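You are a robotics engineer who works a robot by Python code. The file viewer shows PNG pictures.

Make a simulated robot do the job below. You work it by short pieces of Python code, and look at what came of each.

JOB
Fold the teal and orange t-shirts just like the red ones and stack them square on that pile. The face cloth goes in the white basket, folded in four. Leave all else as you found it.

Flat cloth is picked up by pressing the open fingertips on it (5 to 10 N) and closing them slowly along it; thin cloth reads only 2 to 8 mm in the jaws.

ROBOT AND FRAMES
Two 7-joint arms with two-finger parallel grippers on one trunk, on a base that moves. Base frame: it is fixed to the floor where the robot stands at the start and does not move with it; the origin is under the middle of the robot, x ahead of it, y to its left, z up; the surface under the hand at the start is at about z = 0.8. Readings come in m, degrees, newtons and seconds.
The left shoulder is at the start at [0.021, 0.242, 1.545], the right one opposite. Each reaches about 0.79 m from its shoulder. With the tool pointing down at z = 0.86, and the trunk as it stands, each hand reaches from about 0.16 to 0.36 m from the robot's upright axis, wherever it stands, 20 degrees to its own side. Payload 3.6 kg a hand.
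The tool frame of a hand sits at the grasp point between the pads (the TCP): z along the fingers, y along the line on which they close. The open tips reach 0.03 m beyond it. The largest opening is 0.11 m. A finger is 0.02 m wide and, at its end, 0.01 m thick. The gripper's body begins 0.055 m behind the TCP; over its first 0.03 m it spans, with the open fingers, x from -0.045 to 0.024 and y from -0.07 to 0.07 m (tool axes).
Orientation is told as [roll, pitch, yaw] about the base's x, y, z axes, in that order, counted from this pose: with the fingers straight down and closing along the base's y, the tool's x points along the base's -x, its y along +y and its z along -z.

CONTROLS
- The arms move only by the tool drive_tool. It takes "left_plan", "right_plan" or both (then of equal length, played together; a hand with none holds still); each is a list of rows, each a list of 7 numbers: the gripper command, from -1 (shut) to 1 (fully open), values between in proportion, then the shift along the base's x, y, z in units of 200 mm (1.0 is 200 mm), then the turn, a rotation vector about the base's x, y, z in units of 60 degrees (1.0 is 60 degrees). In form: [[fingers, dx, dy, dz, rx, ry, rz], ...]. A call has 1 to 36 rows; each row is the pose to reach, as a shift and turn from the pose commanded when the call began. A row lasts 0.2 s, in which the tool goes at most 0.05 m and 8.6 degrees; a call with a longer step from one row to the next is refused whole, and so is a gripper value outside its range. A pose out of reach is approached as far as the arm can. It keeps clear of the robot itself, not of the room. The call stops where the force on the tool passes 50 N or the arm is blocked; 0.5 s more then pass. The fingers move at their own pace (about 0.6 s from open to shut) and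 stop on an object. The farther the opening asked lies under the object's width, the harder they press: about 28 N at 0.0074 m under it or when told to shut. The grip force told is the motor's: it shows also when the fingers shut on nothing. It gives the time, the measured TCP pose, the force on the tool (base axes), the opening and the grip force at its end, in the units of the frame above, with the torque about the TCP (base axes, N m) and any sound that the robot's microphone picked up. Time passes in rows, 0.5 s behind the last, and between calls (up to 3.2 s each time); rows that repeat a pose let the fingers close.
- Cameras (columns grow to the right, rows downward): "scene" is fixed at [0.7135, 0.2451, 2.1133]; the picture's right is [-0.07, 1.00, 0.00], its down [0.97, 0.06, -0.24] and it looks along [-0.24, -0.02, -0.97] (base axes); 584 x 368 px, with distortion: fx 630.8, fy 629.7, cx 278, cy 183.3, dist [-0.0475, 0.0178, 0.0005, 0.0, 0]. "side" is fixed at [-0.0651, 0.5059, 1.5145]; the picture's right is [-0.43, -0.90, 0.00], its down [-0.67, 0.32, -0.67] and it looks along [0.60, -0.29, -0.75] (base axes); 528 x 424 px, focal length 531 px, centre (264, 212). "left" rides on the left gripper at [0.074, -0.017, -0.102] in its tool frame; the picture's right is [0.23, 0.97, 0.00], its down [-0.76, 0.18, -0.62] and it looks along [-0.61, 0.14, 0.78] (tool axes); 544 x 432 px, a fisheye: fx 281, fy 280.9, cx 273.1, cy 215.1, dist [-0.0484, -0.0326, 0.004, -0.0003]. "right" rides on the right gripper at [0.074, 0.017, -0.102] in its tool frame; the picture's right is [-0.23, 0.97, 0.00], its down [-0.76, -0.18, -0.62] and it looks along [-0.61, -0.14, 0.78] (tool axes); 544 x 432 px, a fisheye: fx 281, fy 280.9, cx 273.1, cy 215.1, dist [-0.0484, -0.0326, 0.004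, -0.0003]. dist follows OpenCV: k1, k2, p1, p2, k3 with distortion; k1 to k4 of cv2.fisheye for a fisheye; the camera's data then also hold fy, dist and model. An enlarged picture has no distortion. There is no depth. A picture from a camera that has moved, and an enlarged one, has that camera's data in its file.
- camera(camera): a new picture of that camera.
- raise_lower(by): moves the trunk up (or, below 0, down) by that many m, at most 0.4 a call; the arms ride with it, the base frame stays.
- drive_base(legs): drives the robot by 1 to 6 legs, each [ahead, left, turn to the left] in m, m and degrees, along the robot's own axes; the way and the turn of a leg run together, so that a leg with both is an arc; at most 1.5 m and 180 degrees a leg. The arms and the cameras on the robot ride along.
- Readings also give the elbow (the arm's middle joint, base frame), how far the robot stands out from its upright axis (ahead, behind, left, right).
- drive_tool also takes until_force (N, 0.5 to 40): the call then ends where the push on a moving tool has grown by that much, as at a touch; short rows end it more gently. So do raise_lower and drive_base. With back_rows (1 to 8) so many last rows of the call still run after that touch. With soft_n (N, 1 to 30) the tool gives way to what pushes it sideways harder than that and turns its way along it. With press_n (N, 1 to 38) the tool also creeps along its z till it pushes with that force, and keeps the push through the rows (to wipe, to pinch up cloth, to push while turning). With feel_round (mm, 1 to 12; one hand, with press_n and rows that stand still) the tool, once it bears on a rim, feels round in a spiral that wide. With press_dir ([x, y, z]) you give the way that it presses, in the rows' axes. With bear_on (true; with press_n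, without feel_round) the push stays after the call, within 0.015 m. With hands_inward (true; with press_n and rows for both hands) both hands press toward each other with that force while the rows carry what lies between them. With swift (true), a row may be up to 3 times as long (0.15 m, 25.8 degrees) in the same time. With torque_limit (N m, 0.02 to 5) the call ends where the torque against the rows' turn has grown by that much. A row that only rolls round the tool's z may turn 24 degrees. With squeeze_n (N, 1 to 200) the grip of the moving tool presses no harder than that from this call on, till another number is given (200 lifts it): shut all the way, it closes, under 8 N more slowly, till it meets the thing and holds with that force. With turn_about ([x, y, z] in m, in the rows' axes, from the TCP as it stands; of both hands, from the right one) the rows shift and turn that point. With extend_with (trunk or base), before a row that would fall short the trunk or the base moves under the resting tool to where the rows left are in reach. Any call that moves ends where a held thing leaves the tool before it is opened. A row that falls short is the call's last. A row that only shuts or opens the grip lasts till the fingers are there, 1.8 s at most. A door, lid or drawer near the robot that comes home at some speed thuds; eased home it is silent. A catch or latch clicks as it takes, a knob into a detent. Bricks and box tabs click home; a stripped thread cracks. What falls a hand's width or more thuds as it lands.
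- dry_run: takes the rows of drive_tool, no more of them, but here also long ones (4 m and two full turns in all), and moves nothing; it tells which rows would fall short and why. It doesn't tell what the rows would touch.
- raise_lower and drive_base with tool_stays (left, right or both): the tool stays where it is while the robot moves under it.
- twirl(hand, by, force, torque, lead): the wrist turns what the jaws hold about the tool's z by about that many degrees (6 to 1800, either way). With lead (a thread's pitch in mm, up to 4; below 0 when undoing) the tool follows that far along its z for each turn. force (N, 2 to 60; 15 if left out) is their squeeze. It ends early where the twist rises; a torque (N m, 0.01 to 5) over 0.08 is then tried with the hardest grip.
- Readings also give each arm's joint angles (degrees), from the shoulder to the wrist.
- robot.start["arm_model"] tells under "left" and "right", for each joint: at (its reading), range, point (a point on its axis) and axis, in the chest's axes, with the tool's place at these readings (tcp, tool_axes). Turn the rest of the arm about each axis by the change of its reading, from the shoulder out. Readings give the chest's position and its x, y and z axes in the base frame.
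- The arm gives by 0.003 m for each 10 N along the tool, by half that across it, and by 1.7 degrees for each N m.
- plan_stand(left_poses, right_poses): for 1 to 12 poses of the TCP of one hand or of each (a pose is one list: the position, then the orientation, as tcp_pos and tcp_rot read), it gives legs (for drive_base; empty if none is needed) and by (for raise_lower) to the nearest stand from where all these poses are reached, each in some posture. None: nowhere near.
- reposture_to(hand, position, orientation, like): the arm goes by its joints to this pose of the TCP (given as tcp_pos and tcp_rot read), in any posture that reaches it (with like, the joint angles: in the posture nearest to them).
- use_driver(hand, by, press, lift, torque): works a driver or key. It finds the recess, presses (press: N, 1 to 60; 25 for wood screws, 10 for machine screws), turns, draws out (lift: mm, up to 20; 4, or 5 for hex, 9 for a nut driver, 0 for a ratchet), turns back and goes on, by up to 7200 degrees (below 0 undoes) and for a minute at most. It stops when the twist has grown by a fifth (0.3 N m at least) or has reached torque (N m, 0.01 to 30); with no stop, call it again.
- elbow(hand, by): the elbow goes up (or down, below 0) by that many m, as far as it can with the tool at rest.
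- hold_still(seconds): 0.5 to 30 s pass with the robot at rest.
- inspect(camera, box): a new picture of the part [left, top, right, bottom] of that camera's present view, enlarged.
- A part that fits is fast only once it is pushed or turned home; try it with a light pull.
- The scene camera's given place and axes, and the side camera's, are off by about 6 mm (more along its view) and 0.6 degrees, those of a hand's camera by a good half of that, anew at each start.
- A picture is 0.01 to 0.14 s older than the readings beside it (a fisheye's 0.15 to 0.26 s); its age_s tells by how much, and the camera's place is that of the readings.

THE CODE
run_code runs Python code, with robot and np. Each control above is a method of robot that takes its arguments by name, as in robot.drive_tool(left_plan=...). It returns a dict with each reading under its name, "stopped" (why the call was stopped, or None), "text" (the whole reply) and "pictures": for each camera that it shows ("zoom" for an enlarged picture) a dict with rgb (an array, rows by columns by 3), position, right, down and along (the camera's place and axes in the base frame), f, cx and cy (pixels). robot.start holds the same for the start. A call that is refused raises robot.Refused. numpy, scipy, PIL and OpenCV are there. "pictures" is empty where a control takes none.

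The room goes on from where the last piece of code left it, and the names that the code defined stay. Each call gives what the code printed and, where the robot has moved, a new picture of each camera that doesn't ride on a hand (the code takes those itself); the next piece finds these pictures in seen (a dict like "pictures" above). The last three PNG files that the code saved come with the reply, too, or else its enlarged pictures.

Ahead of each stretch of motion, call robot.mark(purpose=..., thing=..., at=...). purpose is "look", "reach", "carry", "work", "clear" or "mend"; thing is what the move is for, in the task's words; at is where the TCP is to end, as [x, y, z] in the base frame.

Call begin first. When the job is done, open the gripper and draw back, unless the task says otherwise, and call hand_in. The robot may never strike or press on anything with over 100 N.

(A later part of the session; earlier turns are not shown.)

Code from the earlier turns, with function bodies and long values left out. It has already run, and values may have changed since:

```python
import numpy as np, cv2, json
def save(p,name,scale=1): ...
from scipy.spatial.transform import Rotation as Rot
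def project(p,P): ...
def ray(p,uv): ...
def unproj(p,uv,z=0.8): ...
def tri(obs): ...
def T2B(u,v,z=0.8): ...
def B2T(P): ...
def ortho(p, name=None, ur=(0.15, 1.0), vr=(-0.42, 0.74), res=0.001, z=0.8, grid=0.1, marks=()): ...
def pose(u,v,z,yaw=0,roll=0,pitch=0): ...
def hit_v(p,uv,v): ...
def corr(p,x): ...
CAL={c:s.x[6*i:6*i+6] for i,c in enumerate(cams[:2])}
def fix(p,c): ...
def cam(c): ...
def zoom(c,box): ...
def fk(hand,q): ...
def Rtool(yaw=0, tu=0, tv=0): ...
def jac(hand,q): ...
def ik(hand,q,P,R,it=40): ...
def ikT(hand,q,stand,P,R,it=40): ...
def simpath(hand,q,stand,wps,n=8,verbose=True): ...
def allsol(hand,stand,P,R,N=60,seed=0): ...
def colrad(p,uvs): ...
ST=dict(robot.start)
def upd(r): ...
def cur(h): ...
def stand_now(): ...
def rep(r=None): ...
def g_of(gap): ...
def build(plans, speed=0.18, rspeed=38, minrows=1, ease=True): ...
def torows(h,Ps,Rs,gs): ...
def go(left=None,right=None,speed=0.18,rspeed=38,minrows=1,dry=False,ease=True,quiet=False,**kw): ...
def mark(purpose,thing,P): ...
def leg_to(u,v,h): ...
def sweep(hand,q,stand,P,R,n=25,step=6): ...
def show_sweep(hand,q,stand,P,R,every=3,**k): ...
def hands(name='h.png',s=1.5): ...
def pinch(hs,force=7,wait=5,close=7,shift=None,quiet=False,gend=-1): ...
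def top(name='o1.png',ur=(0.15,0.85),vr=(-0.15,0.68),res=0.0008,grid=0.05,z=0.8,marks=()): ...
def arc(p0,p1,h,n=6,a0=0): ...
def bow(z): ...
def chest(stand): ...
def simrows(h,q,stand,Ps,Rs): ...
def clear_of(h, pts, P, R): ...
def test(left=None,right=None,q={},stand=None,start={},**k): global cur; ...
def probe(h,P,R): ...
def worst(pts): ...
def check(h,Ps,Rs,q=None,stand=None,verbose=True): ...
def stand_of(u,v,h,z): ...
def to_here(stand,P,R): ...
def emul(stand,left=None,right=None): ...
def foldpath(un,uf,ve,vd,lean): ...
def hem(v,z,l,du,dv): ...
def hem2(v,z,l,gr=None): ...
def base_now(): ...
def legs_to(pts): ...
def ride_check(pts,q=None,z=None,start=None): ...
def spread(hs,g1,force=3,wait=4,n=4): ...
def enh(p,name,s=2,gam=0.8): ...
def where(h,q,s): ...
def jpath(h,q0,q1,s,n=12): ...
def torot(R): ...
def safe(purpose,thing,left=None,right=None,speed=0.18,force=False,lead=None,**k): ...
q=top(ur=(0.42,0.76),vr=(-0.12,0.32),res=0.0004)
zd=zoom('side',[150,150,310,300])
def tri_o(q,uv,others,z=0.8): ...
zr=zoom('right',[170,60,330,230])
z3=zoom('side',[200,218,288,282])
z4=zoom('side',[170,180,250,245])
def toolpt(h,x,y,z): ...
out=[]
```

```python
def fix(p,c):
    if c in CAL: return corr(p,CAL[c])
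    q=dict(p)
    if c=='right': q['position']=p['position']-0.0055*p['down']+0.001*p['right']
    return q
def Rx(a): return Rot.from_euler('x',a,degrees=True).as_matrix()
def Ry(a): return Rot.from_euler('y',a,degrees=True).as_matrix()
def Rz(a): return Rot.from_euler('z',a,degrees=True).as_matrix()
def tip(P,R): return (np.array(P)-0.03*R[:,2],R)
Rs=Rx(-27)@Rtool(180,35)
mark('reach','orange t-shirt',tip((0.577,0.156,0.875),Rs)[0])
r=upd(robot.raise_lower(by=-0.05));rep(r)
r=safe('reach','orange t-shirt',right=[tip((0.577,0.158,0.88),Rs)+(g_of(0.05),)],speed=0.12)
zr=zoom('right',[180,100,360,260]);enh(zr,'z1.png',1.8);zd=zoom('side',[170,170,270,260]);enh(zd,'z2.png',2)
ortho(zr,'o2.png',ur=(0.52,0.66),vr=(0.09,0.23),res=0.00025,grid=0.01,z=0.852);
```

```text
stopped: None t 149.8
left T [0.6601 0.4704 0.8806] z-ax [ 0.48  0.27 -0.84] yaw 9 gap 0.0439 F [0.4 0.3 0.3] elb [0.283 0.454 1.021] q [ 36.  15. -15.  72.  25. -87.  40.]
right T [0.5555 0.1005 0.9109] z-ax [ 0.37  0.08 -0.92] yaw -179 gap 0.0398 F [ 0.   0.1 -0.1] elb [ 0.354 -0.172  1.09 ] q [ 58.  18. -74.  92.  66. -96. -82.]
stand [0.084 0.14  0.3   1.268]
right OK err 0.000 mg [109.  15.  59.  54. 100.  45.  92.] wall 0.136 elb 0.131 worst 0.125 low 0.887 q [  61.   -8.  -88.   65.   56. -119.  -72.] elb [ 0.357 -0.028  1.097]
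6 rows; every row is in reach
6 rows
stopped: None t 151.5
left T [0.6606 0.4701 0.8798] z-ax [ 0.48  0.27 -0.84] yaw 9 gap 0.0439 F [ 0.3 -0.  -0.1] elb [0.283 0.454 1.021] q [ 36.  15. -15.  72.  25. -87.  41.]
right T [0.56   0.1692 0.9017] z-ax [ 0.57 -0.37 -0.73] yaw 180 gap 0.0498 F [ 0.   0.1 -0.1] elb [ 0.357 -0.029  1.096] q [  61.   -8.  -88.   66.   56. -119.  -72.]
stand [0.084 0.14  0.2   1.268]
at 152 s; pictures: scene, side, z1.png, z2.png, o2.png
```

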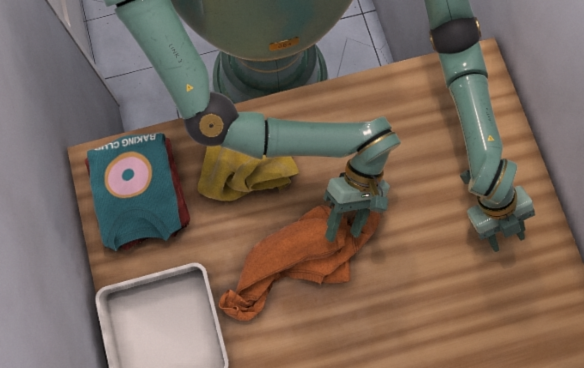

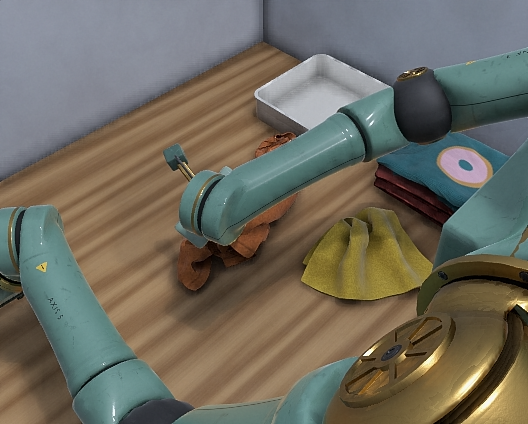

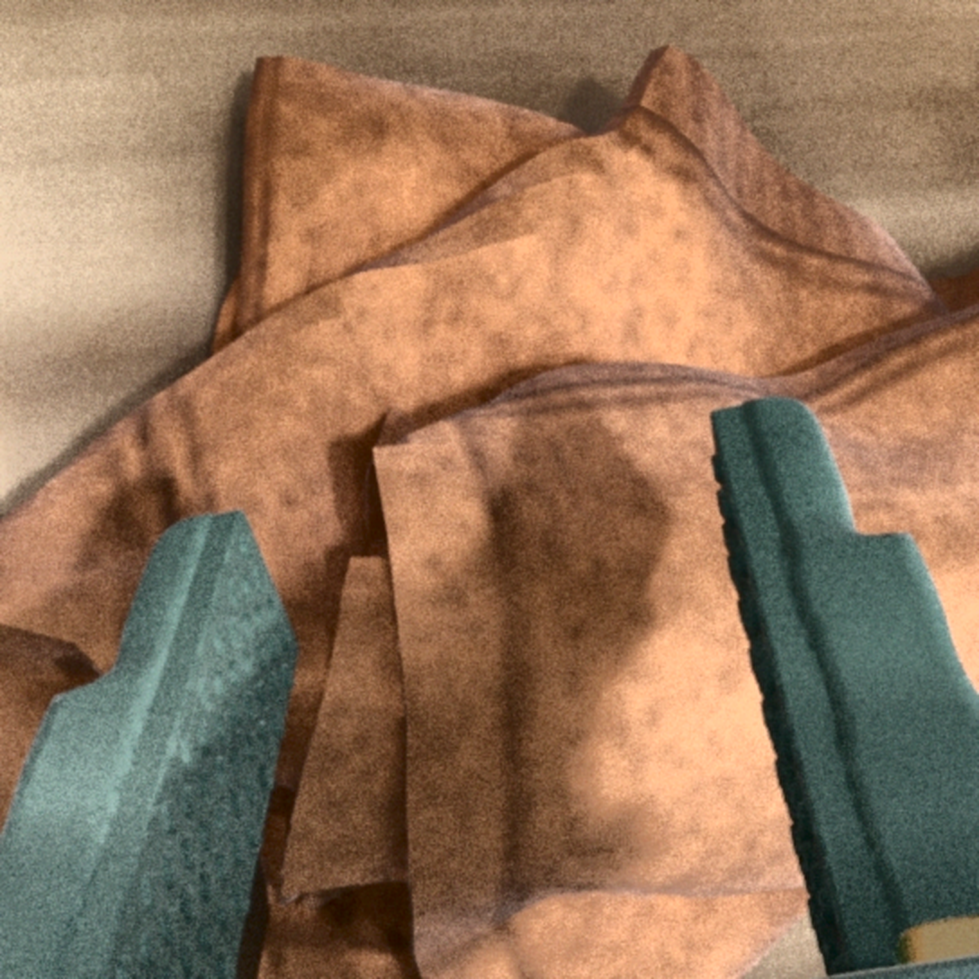

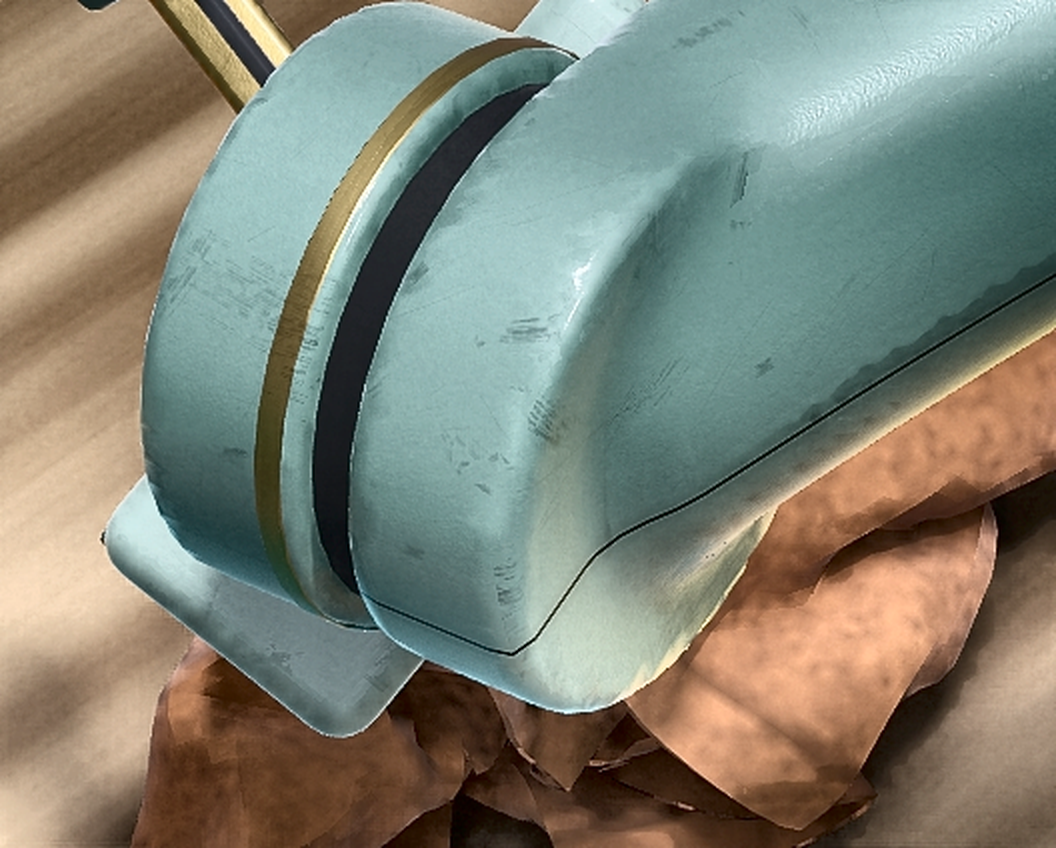

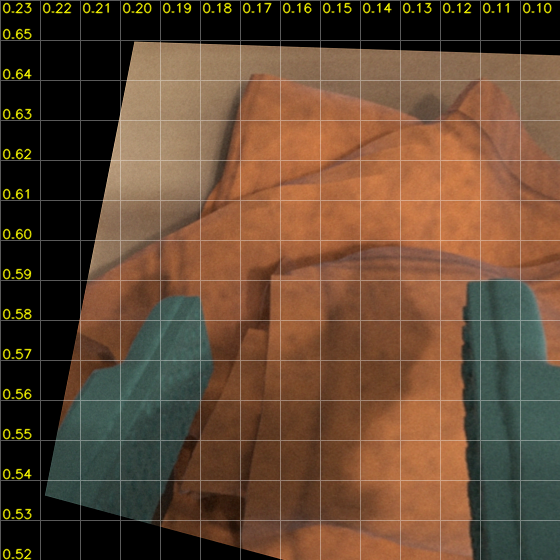

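```python
W=[tip((0.579,0.157,0.846),Rs),tip((0.579,0.153,0.845),Rs)+(g_of(0.025),),tip((0.579,0.151,0.845),Rs)+(-1,),tip((0.579,0.151,0.8455),Rs)+(-1,)]
r=safe('reach','orange t-shirt',right=W,speed=[0.05,0.006,0.003,0.001]);print(ST['right_gripper_force'])
zr=zoom('right',[180,100,360,260]);enh(zr,'z1.png',1.8)
```

```text
right OK err 0.000 mg [109.  13.  55.  56. 109.  47.  97.] wall 0.269 elb 0.264 worst 0.264 low 0.852 q [  60.   -9.  -92.   60.   52. -111.  -75.] elb [ 0.35  -0.025  1.089]
13 rows; every row is in reach
13 rows
stopped: None t 155.0
left T [0.6606 0.4701 0.8798] z-ax [ 0.48  0.27 -0.84] yaw 9 gap 0.0439 F [0.3 0.2 0. ] elb [0.283 0.454 1.021] q [ 36.  15. -15.  72.  25. -87.  41.]
right T [0.5615 0.1617 0.8666] z-ax [ 0.57 -0.37 -0.73] yaw 180 gap 0.0035 F [-0.   0.2 -0.3] elb [ 0.351 -0.027  1.088] q [  59.   -8.  -91.   60.   52. -111.  -74.]
stand [0.084 0.14  0.3   1.268]
21.9
at 155 s; pictures: scene, side, z1.png
```

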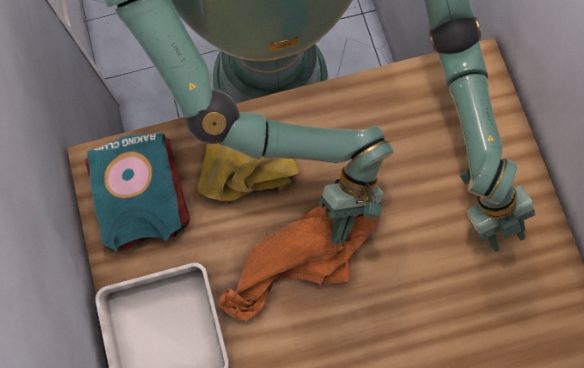

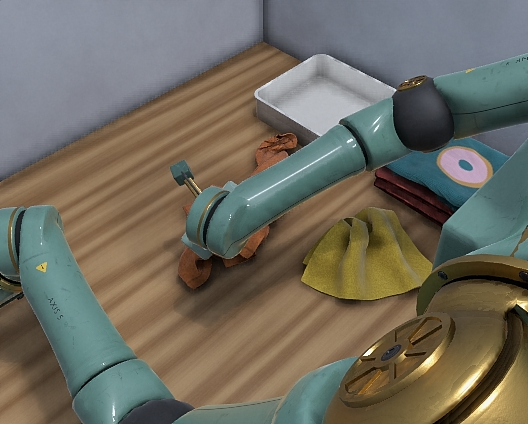

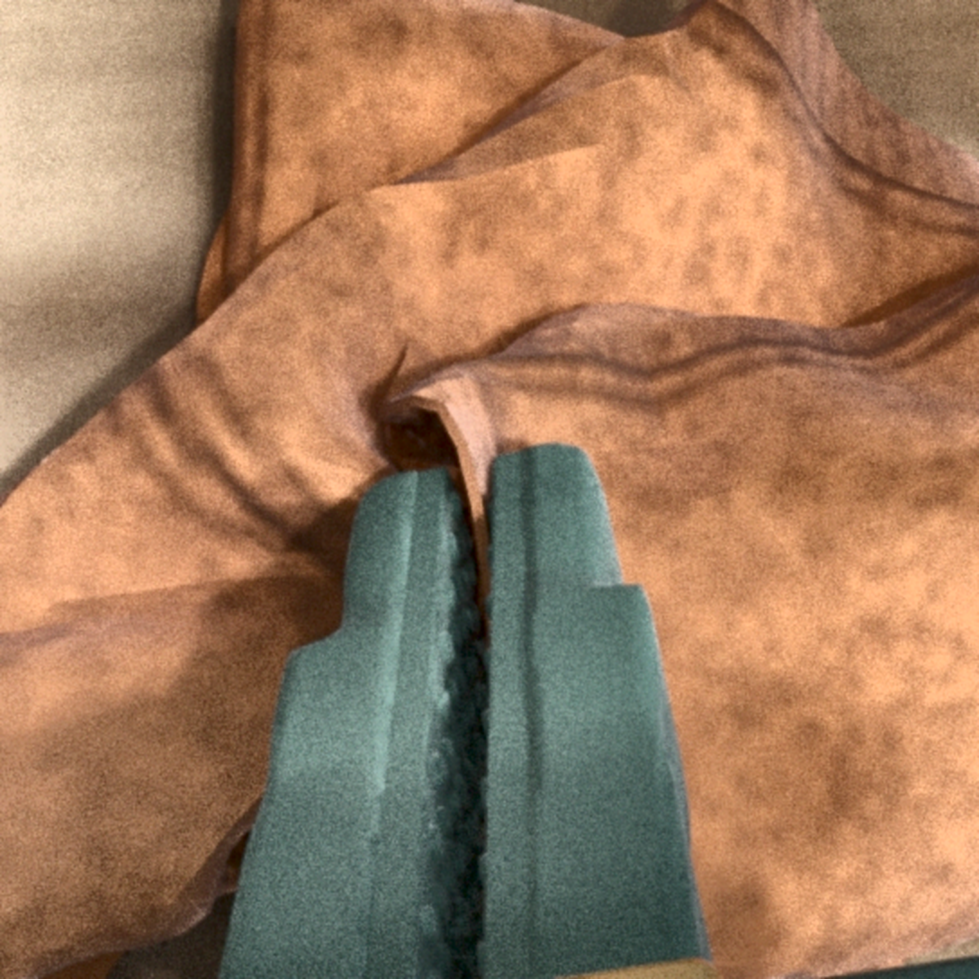

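```python
W=[tip((0.575,0.15,0.90),Rx(-20)@Rtool(175,32)),tip((0.54,0.09,0.99),Rx(-8)@Rtool(155,24)),tip((0.49,0.03,1.0),Rtool(135,15,0))]
r=safe('work','orange t-shirt',right=W,speed=0.14)
pl,pr=hands();q=top(ur=(0.38,0.76),vr=(-0.12,0.34),res=0.0004);zd=zoom('side',[160,150,320,300]);enh(zd,'z2.png',2)
```

```text
right OK err 0.000 mg [109.  16.  58.  26.  57.  13. 100.] wall 0.079 elb 0.074 worst 0.037 low 0.872 q [  55.   26.  -55.  118.  107. -147.   -7.] elb [ 0.339 -0.216  1.093]
10 rows; every row is in reach
10 rows
stopped: None t 157.4
left T [0.6606 0.47   0.8798] z-ax [ 0.48  0.27 -0.84] yaw 9 gap 0.0439 F [0.5 0.3 0.2] elb [0.283 0.454 1.021] q [ 36.  15. -15.  72.  25. -87.  41.]
right T [0.4822 0.03   1.0299] z-ax [ 0.26 -0.   -0.97] yaw 136 gap 0.0034 F [-0.1  0.1 -0.7] elb [ 0.353 -0.236  1.13 ] q [  63.   30.  -65.  119.  103. -134.  -12.]
stand [0.084 0.14  0.3   1.268]
at 158 s; pictures: scene, side, h.png, o1.png, z2.png
```

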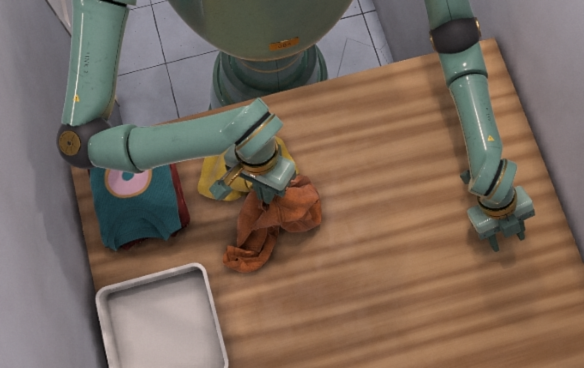

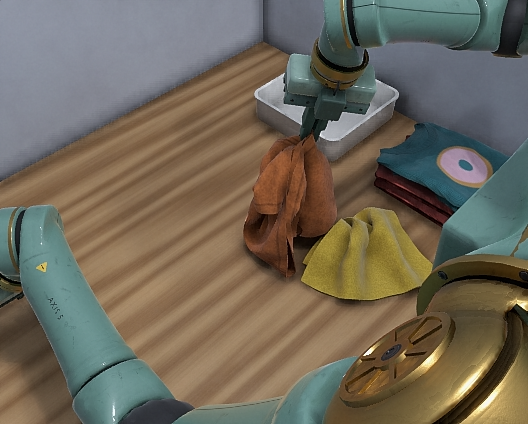

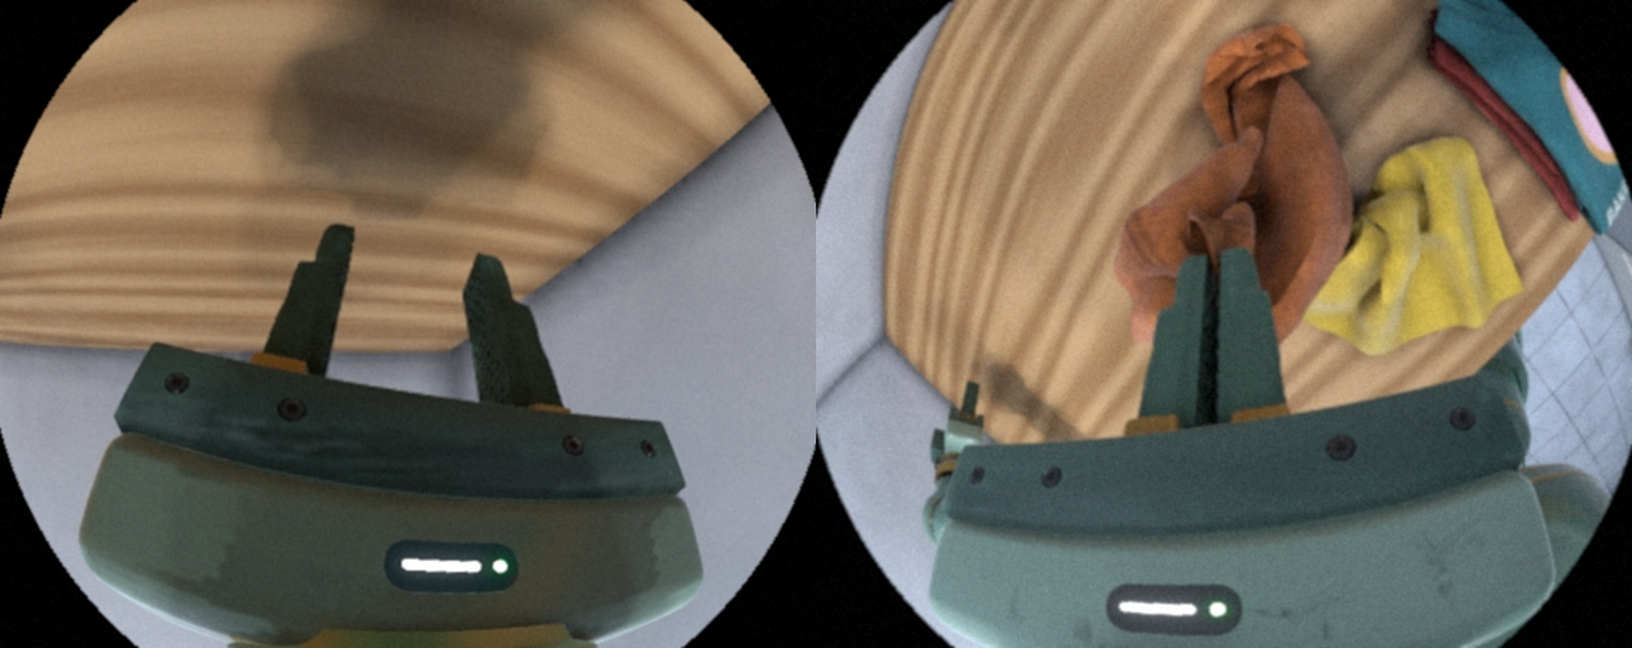

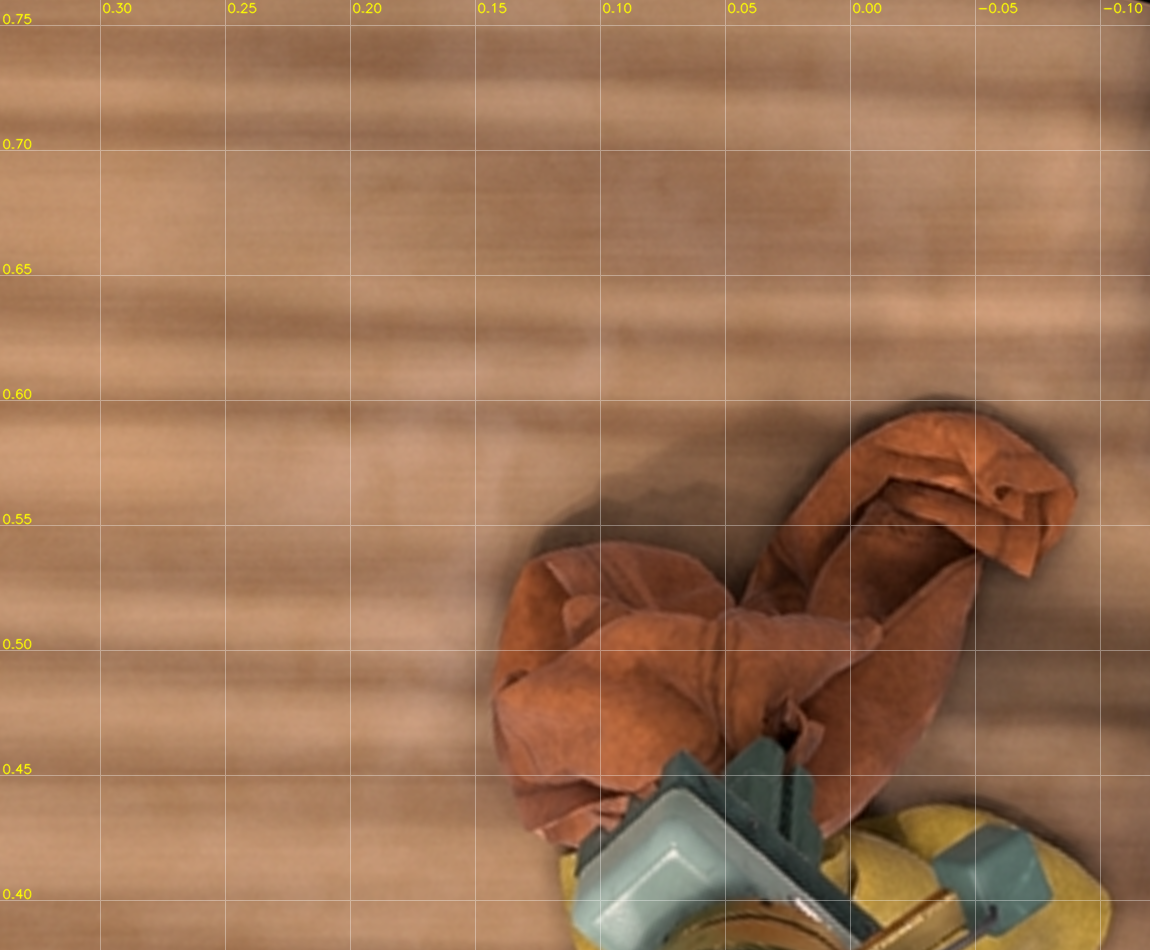

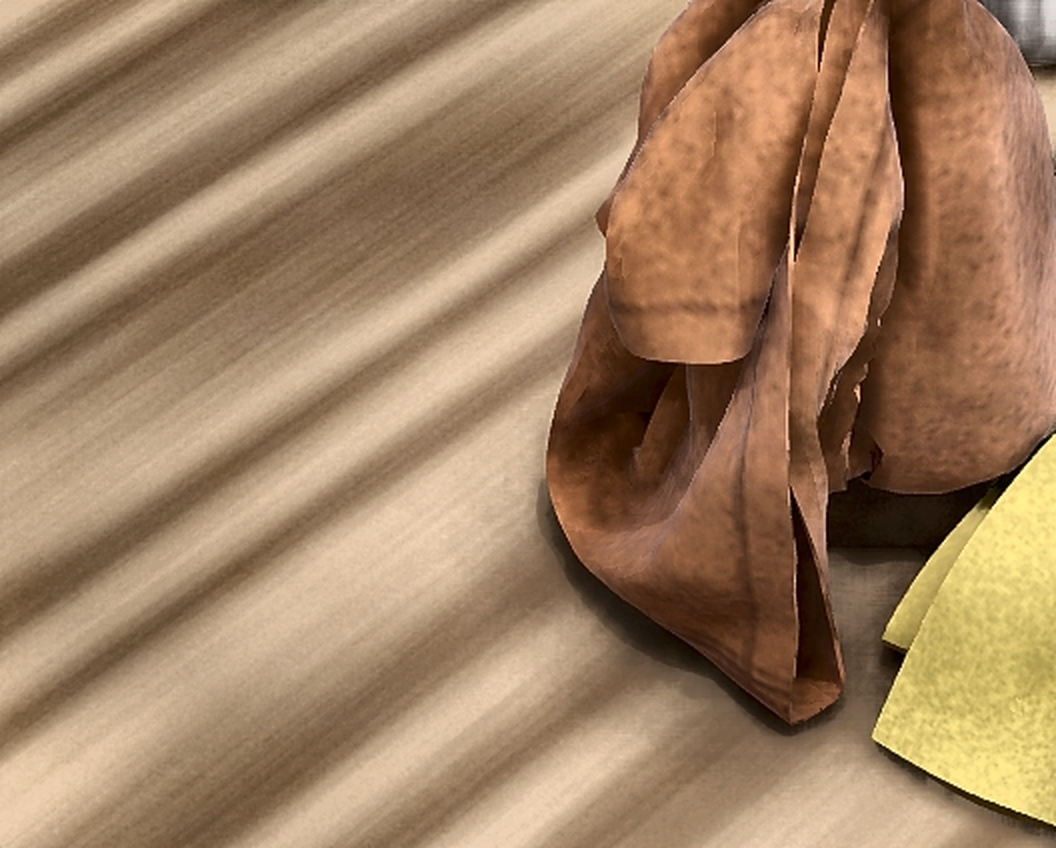

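```python
z5=zoom('side',[260,105,345,175]);enh(z5,'z1.png',1.8)
z6=zoom('right',[210,110,330,210]);enh(z6,'z2.png',1.8)
print(B2T(unproj(zd,[(395,361),(421,347)],0.802)))
z7=zoom('side',[245,220,325,285]);enh(z7,'z3.png',1.8)
```

```text
[[0.4376 0.1284 0.802 ]
 [0.4337 0.1108 0.802 ]]
at 158 s; pictures: z1.png, z2.png, z3.png
```

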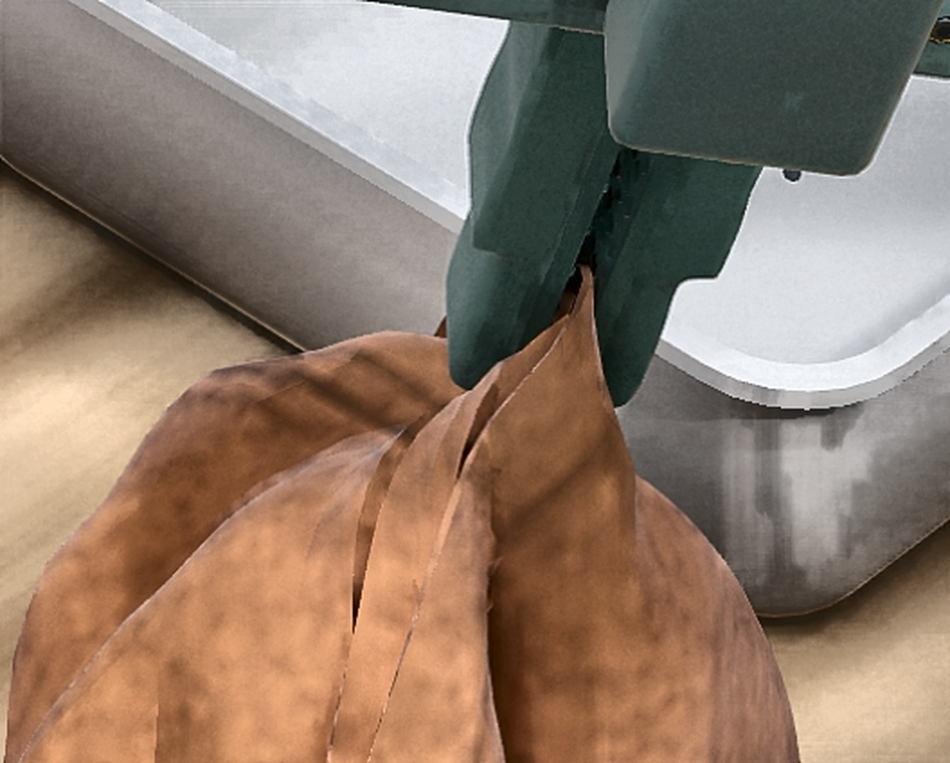

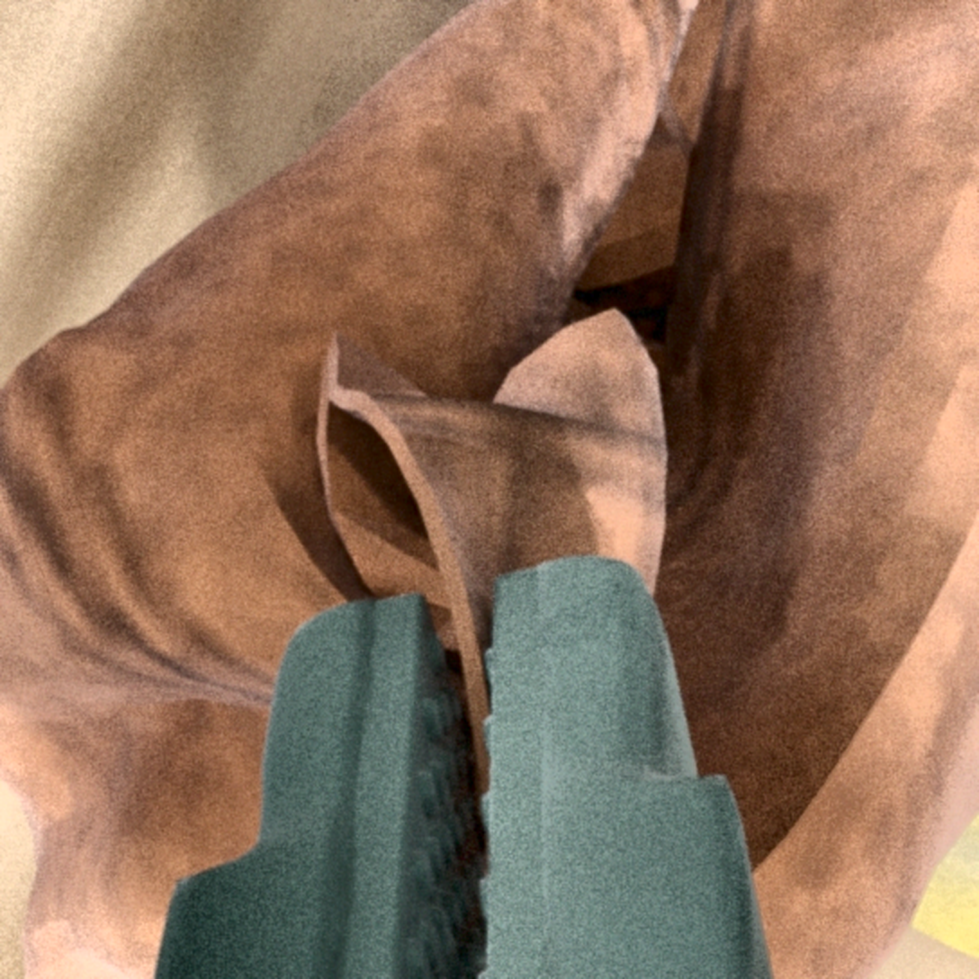

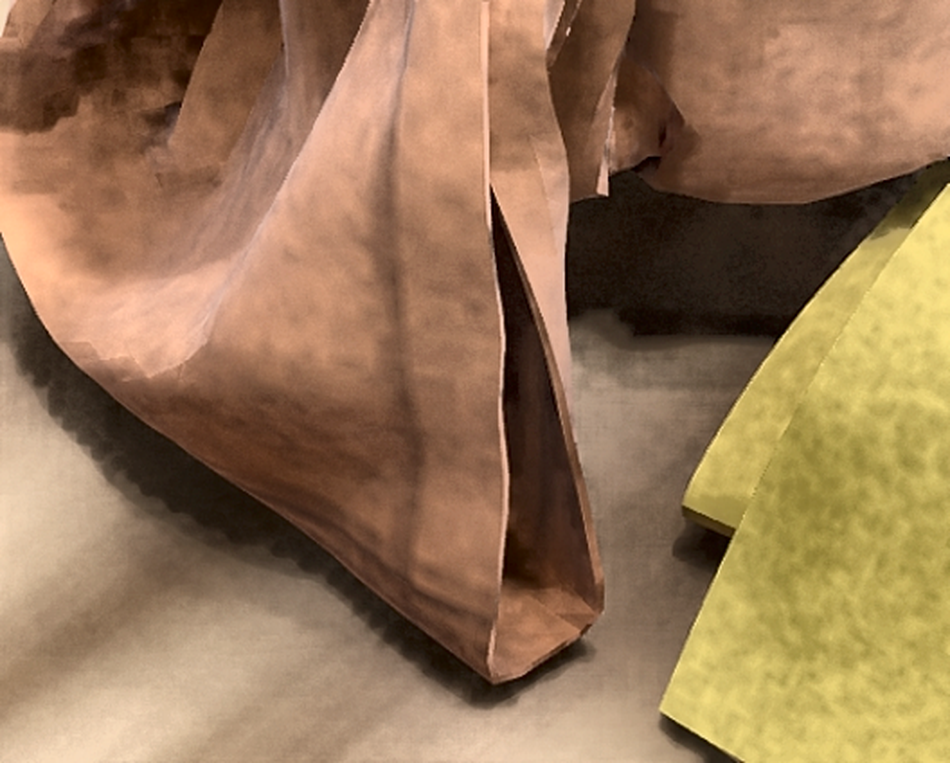

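```python
Rr=[tip((0.51,0.06,1.05),Rtool(137,20,3)),tip((0.55,0.16,1.12),Rtool(140,30,12))]
L=[((0.55,0.43,0.93),Rtool(5,40,5),g_of(0.07)),((0.43,0.36,0.95),Rtool(0,55,-12),g_of(0.08))]
test(L,Rr);test(right=Rr)
for W in([((0.5,0.40,0.93),Rtool(5,45,0)),((0.44,0.27,0.93),Rtool(0,55,0))],[((0.55,0.40,0.93),Rtool(5,35,0)),((0.46,0.27,0.93),Rtool(0,45,0))]):
    test(left=W)
```

```text
left BAD err 0.000 mg [ 48.  38. 134.   7. 130.  70. 127.] wall 0.090 elb 0.085 worst -0.086 low 0.899 q [-18.  20.  -7. 137.  25. -63.  39.] elb [0.01  0.484 0.986]
right OK err 0.000 mg [ 97.  33.  83.  25.  59.  29. 155.] wall 0.060 elb 0.055 worst 0.036 low 1.062 q [  73.   10.  -58.  107.   93. -131.  -17.] elb [ 0.399 -0.132  1.163]
right OK err 0.000 mg [ 97.  33.  83.  26.  59.  29. 155.] wall 0.065 elb 0.060 worst 0.040 low 1.067 q [  73.   10.  -58.  107.   93. -131.  -17.] elb [ 0.399 -0.132  1.163]
left OK err 0.000 mg [ 55.  29. 119.  13. 131.  71. 122.] wall 0.101 elb 0.096 worst -0.071 low 0.891 q [-11.   6. -28. 129.  -8. -73.  50.] elb [0.038 0.401 0.961]
left OK err 0.000 mg [ 64.  28. 119.  17. 124.  62. 119.] wall 0.119 elb 0.114 worst -0.051 low 0.884 q [ -2.   5. -28. 127.   9. -93.  53.] elb [0.09  0.397 0.954]
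at 158 s; pictures: none, as the robot has not moved
```

```python
Rr=[tip((0.53,0.06,1.06),Rtool(137,22,3)),tip((0.62,0.15,1.13),Rtool(140,36,10))]
L=[((0.58,0.43,0.92),Rtool(5,40,5),g_of(0.07)),((0.51,0.37,0.94),Rtool(0,50,-8),g_of(0.08))]
r=safe('work','orange t-shirt',L,Rr,speed=0.15,lead='right')
pl,pr=hands();q=top(ur=(0.38,0.80),vr=(-0.05,0.40),res=0.0004);zd=zoom('side',[130,100,320,290]);enh(zd,'z2.png',2)
```

```text
left OK err 0.000 mg [ 66.  38. 134.  20. 131.  73. 128.] wall 0.098 elb 0.093 worst -0.068 low 0.898 q [  0.  19. -10. 124.  31. -76.  41.] elb [0.104 0.477 0.968]
right OK err 0.000 mg [ 98.  31.  83.  26.  60.  29. 138.] wall 0.062 elb 0.057 worst 0.038 low 1.064 q [  72.    8.  -54.   96.   78. -123.  -34.] elb [ 0.399 -0.119  1.16 ]
8 rows; every row is in reach
8 rows
stopped: None t 160.2
left T [0.5092 0.3694 0.9399] z-ax [ 0.76 -0.12 -0.64] yaw -3 gap 0.0789 F [0.5 0.6 0.4] elb [0.103 0.475 0.968] q [ -0.  18. -10. 124.  31. -76.  41.]
right T [0.6028 0.145  1.1537] z-ax [ 0.58  0.16 -0.8 ] yaw 146 gap 0.0034 F [-0.3  0.1 -0.8] elb [ 0.401 -0.121  1.165] q [  73.    8.  -55.   96.   79. -123.  -34.]
stand [0.084 0.14  0.3   1.268]
at 163 s; pictures: scene, side, h.png, o1.png, z2.png
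```

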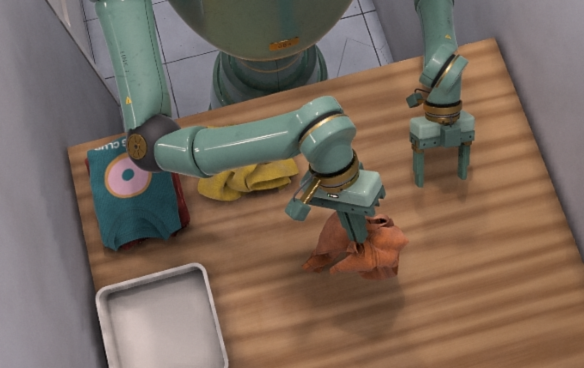

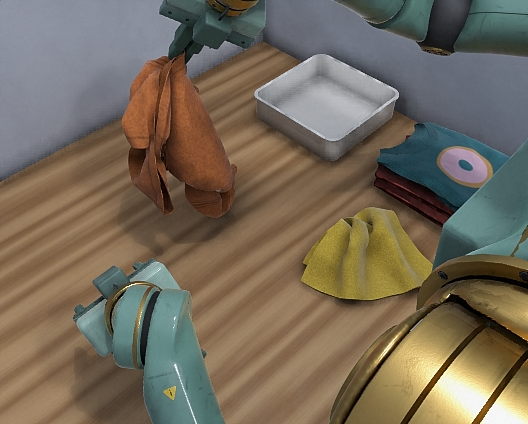

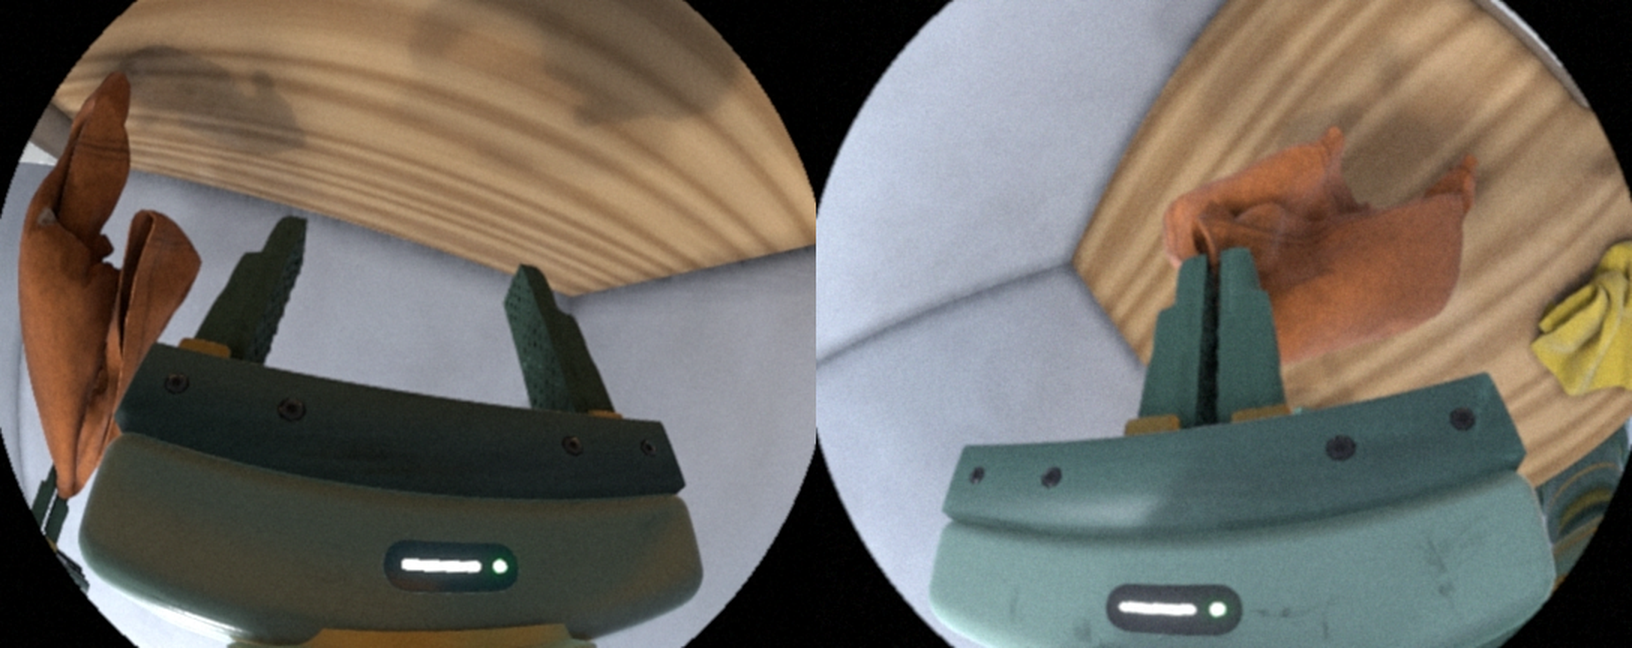

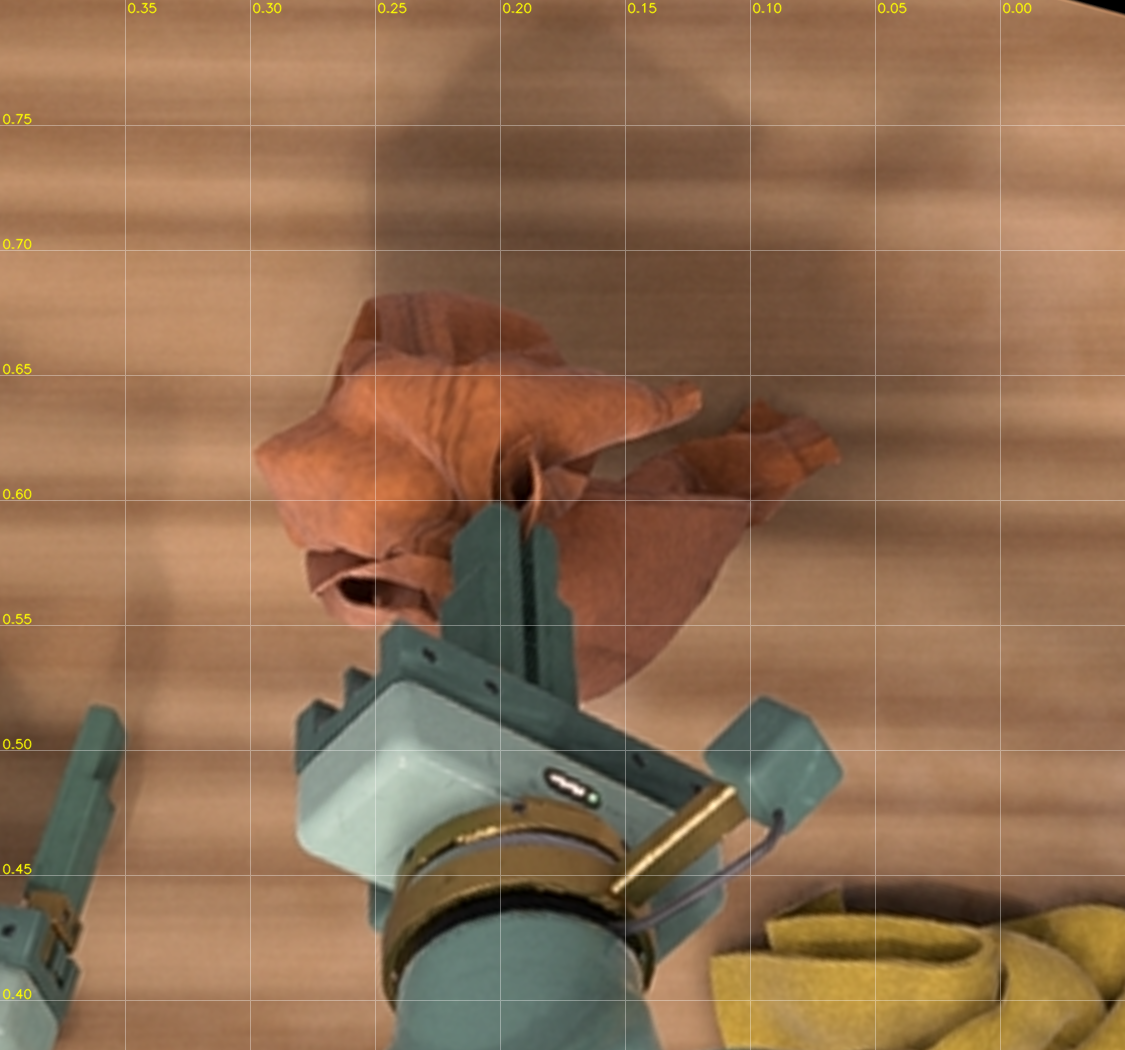

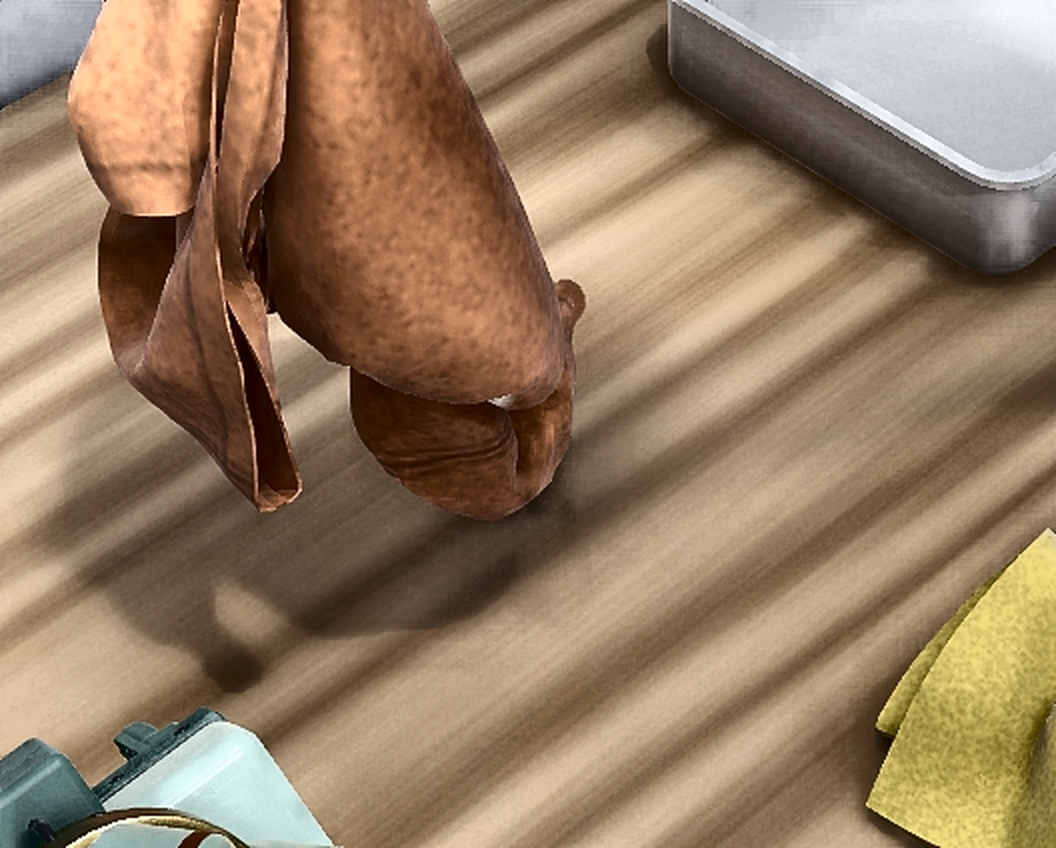

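```python
pl,pr=hands()
ps=cam('side'); pc=cam('scene')
save(ps,'side.png',2); save(pc,'scene.png',2)
print(cur('left'),cur('right'),stand_now())
```

```text
(array([0.5092, 0.3694, 0.9399]), array([[-0.6443,  0.0554,  0.7627],
       [-0.0564,  0.9912, -0.1196],
       [-0.7627, -0.1201, -0.6355]])) (array([0.6028, 0.145 , 1.1537]), array([[ 0.6523, -0.4845,  0.5828],
       [-0.6755, -0.7204,  0.1572],
       [ 0.3437, -0.4963, -0.7973]])) (np.float64(0.0838333136238279), np.float64(0.13950536020830492), np.float64(0.3000000000000007), np.float64(1.2684))
at 165 s; pictures: h.png, side.png, scene.png
```

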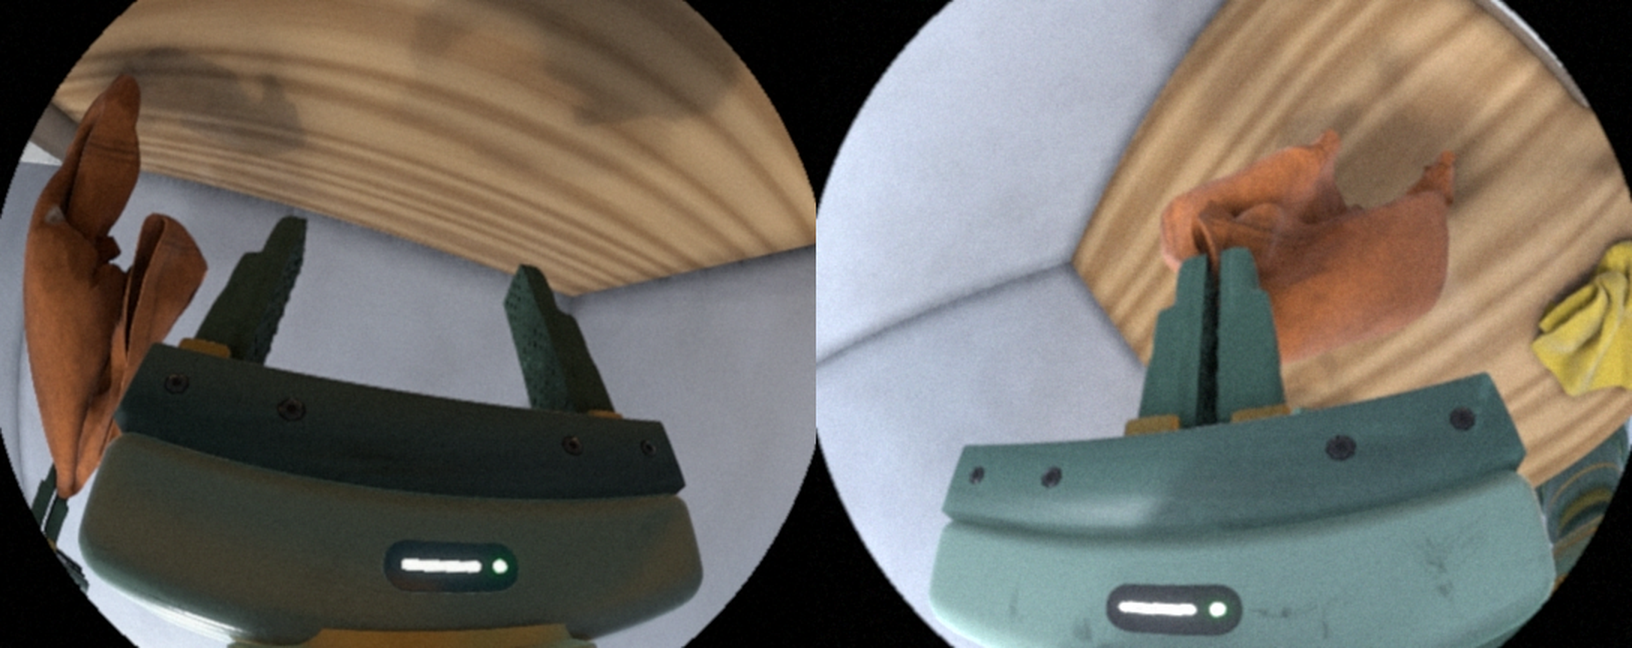

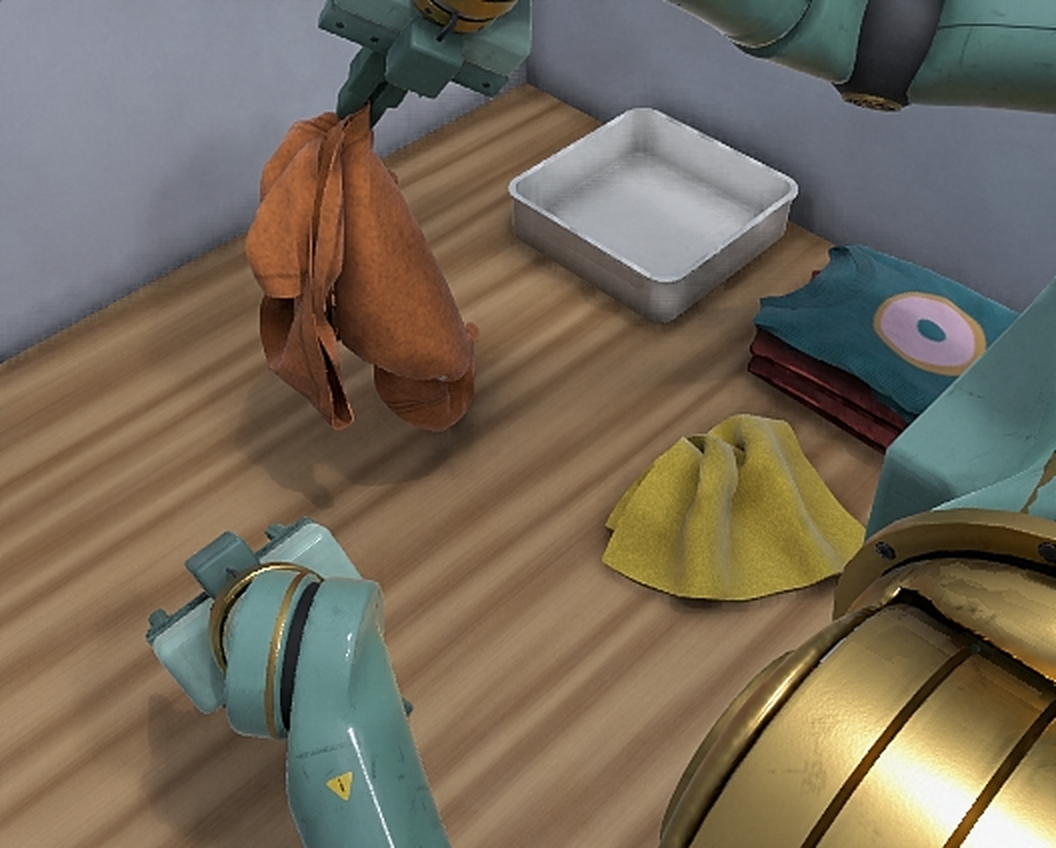

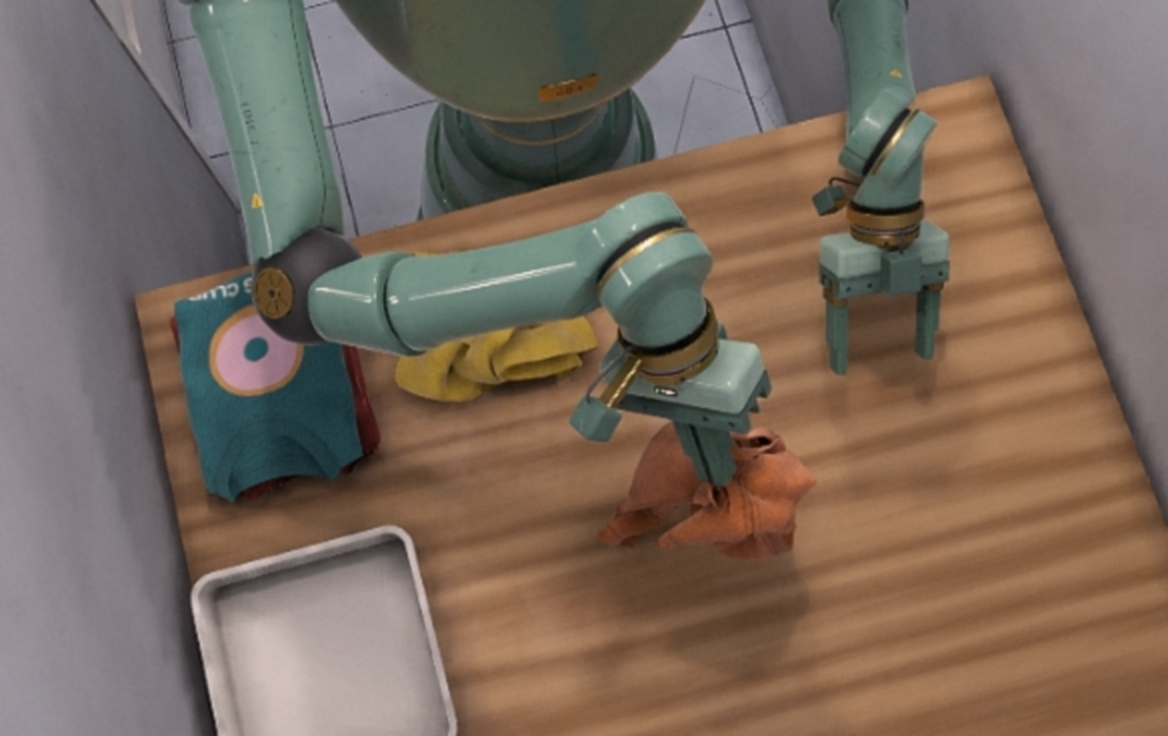

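```python
zd=zoom('side',[100,40,260,230]); save(zd,'a.png',2)
zl=zoom('left',[0,30,200,230]); enh(zl,'b.png',2)
zs=zoom('scene',[290,190,430,300]); save(zs,'c.png',2)
print(zd['rgb'].shape,zl['rgb'].shape,zs['rgb'].shape)
```

```text
(424, 528, 3) (544, 544, 3) (372, 584, 3)
at 165 s; pictures: a.png, b.png, c.png
```

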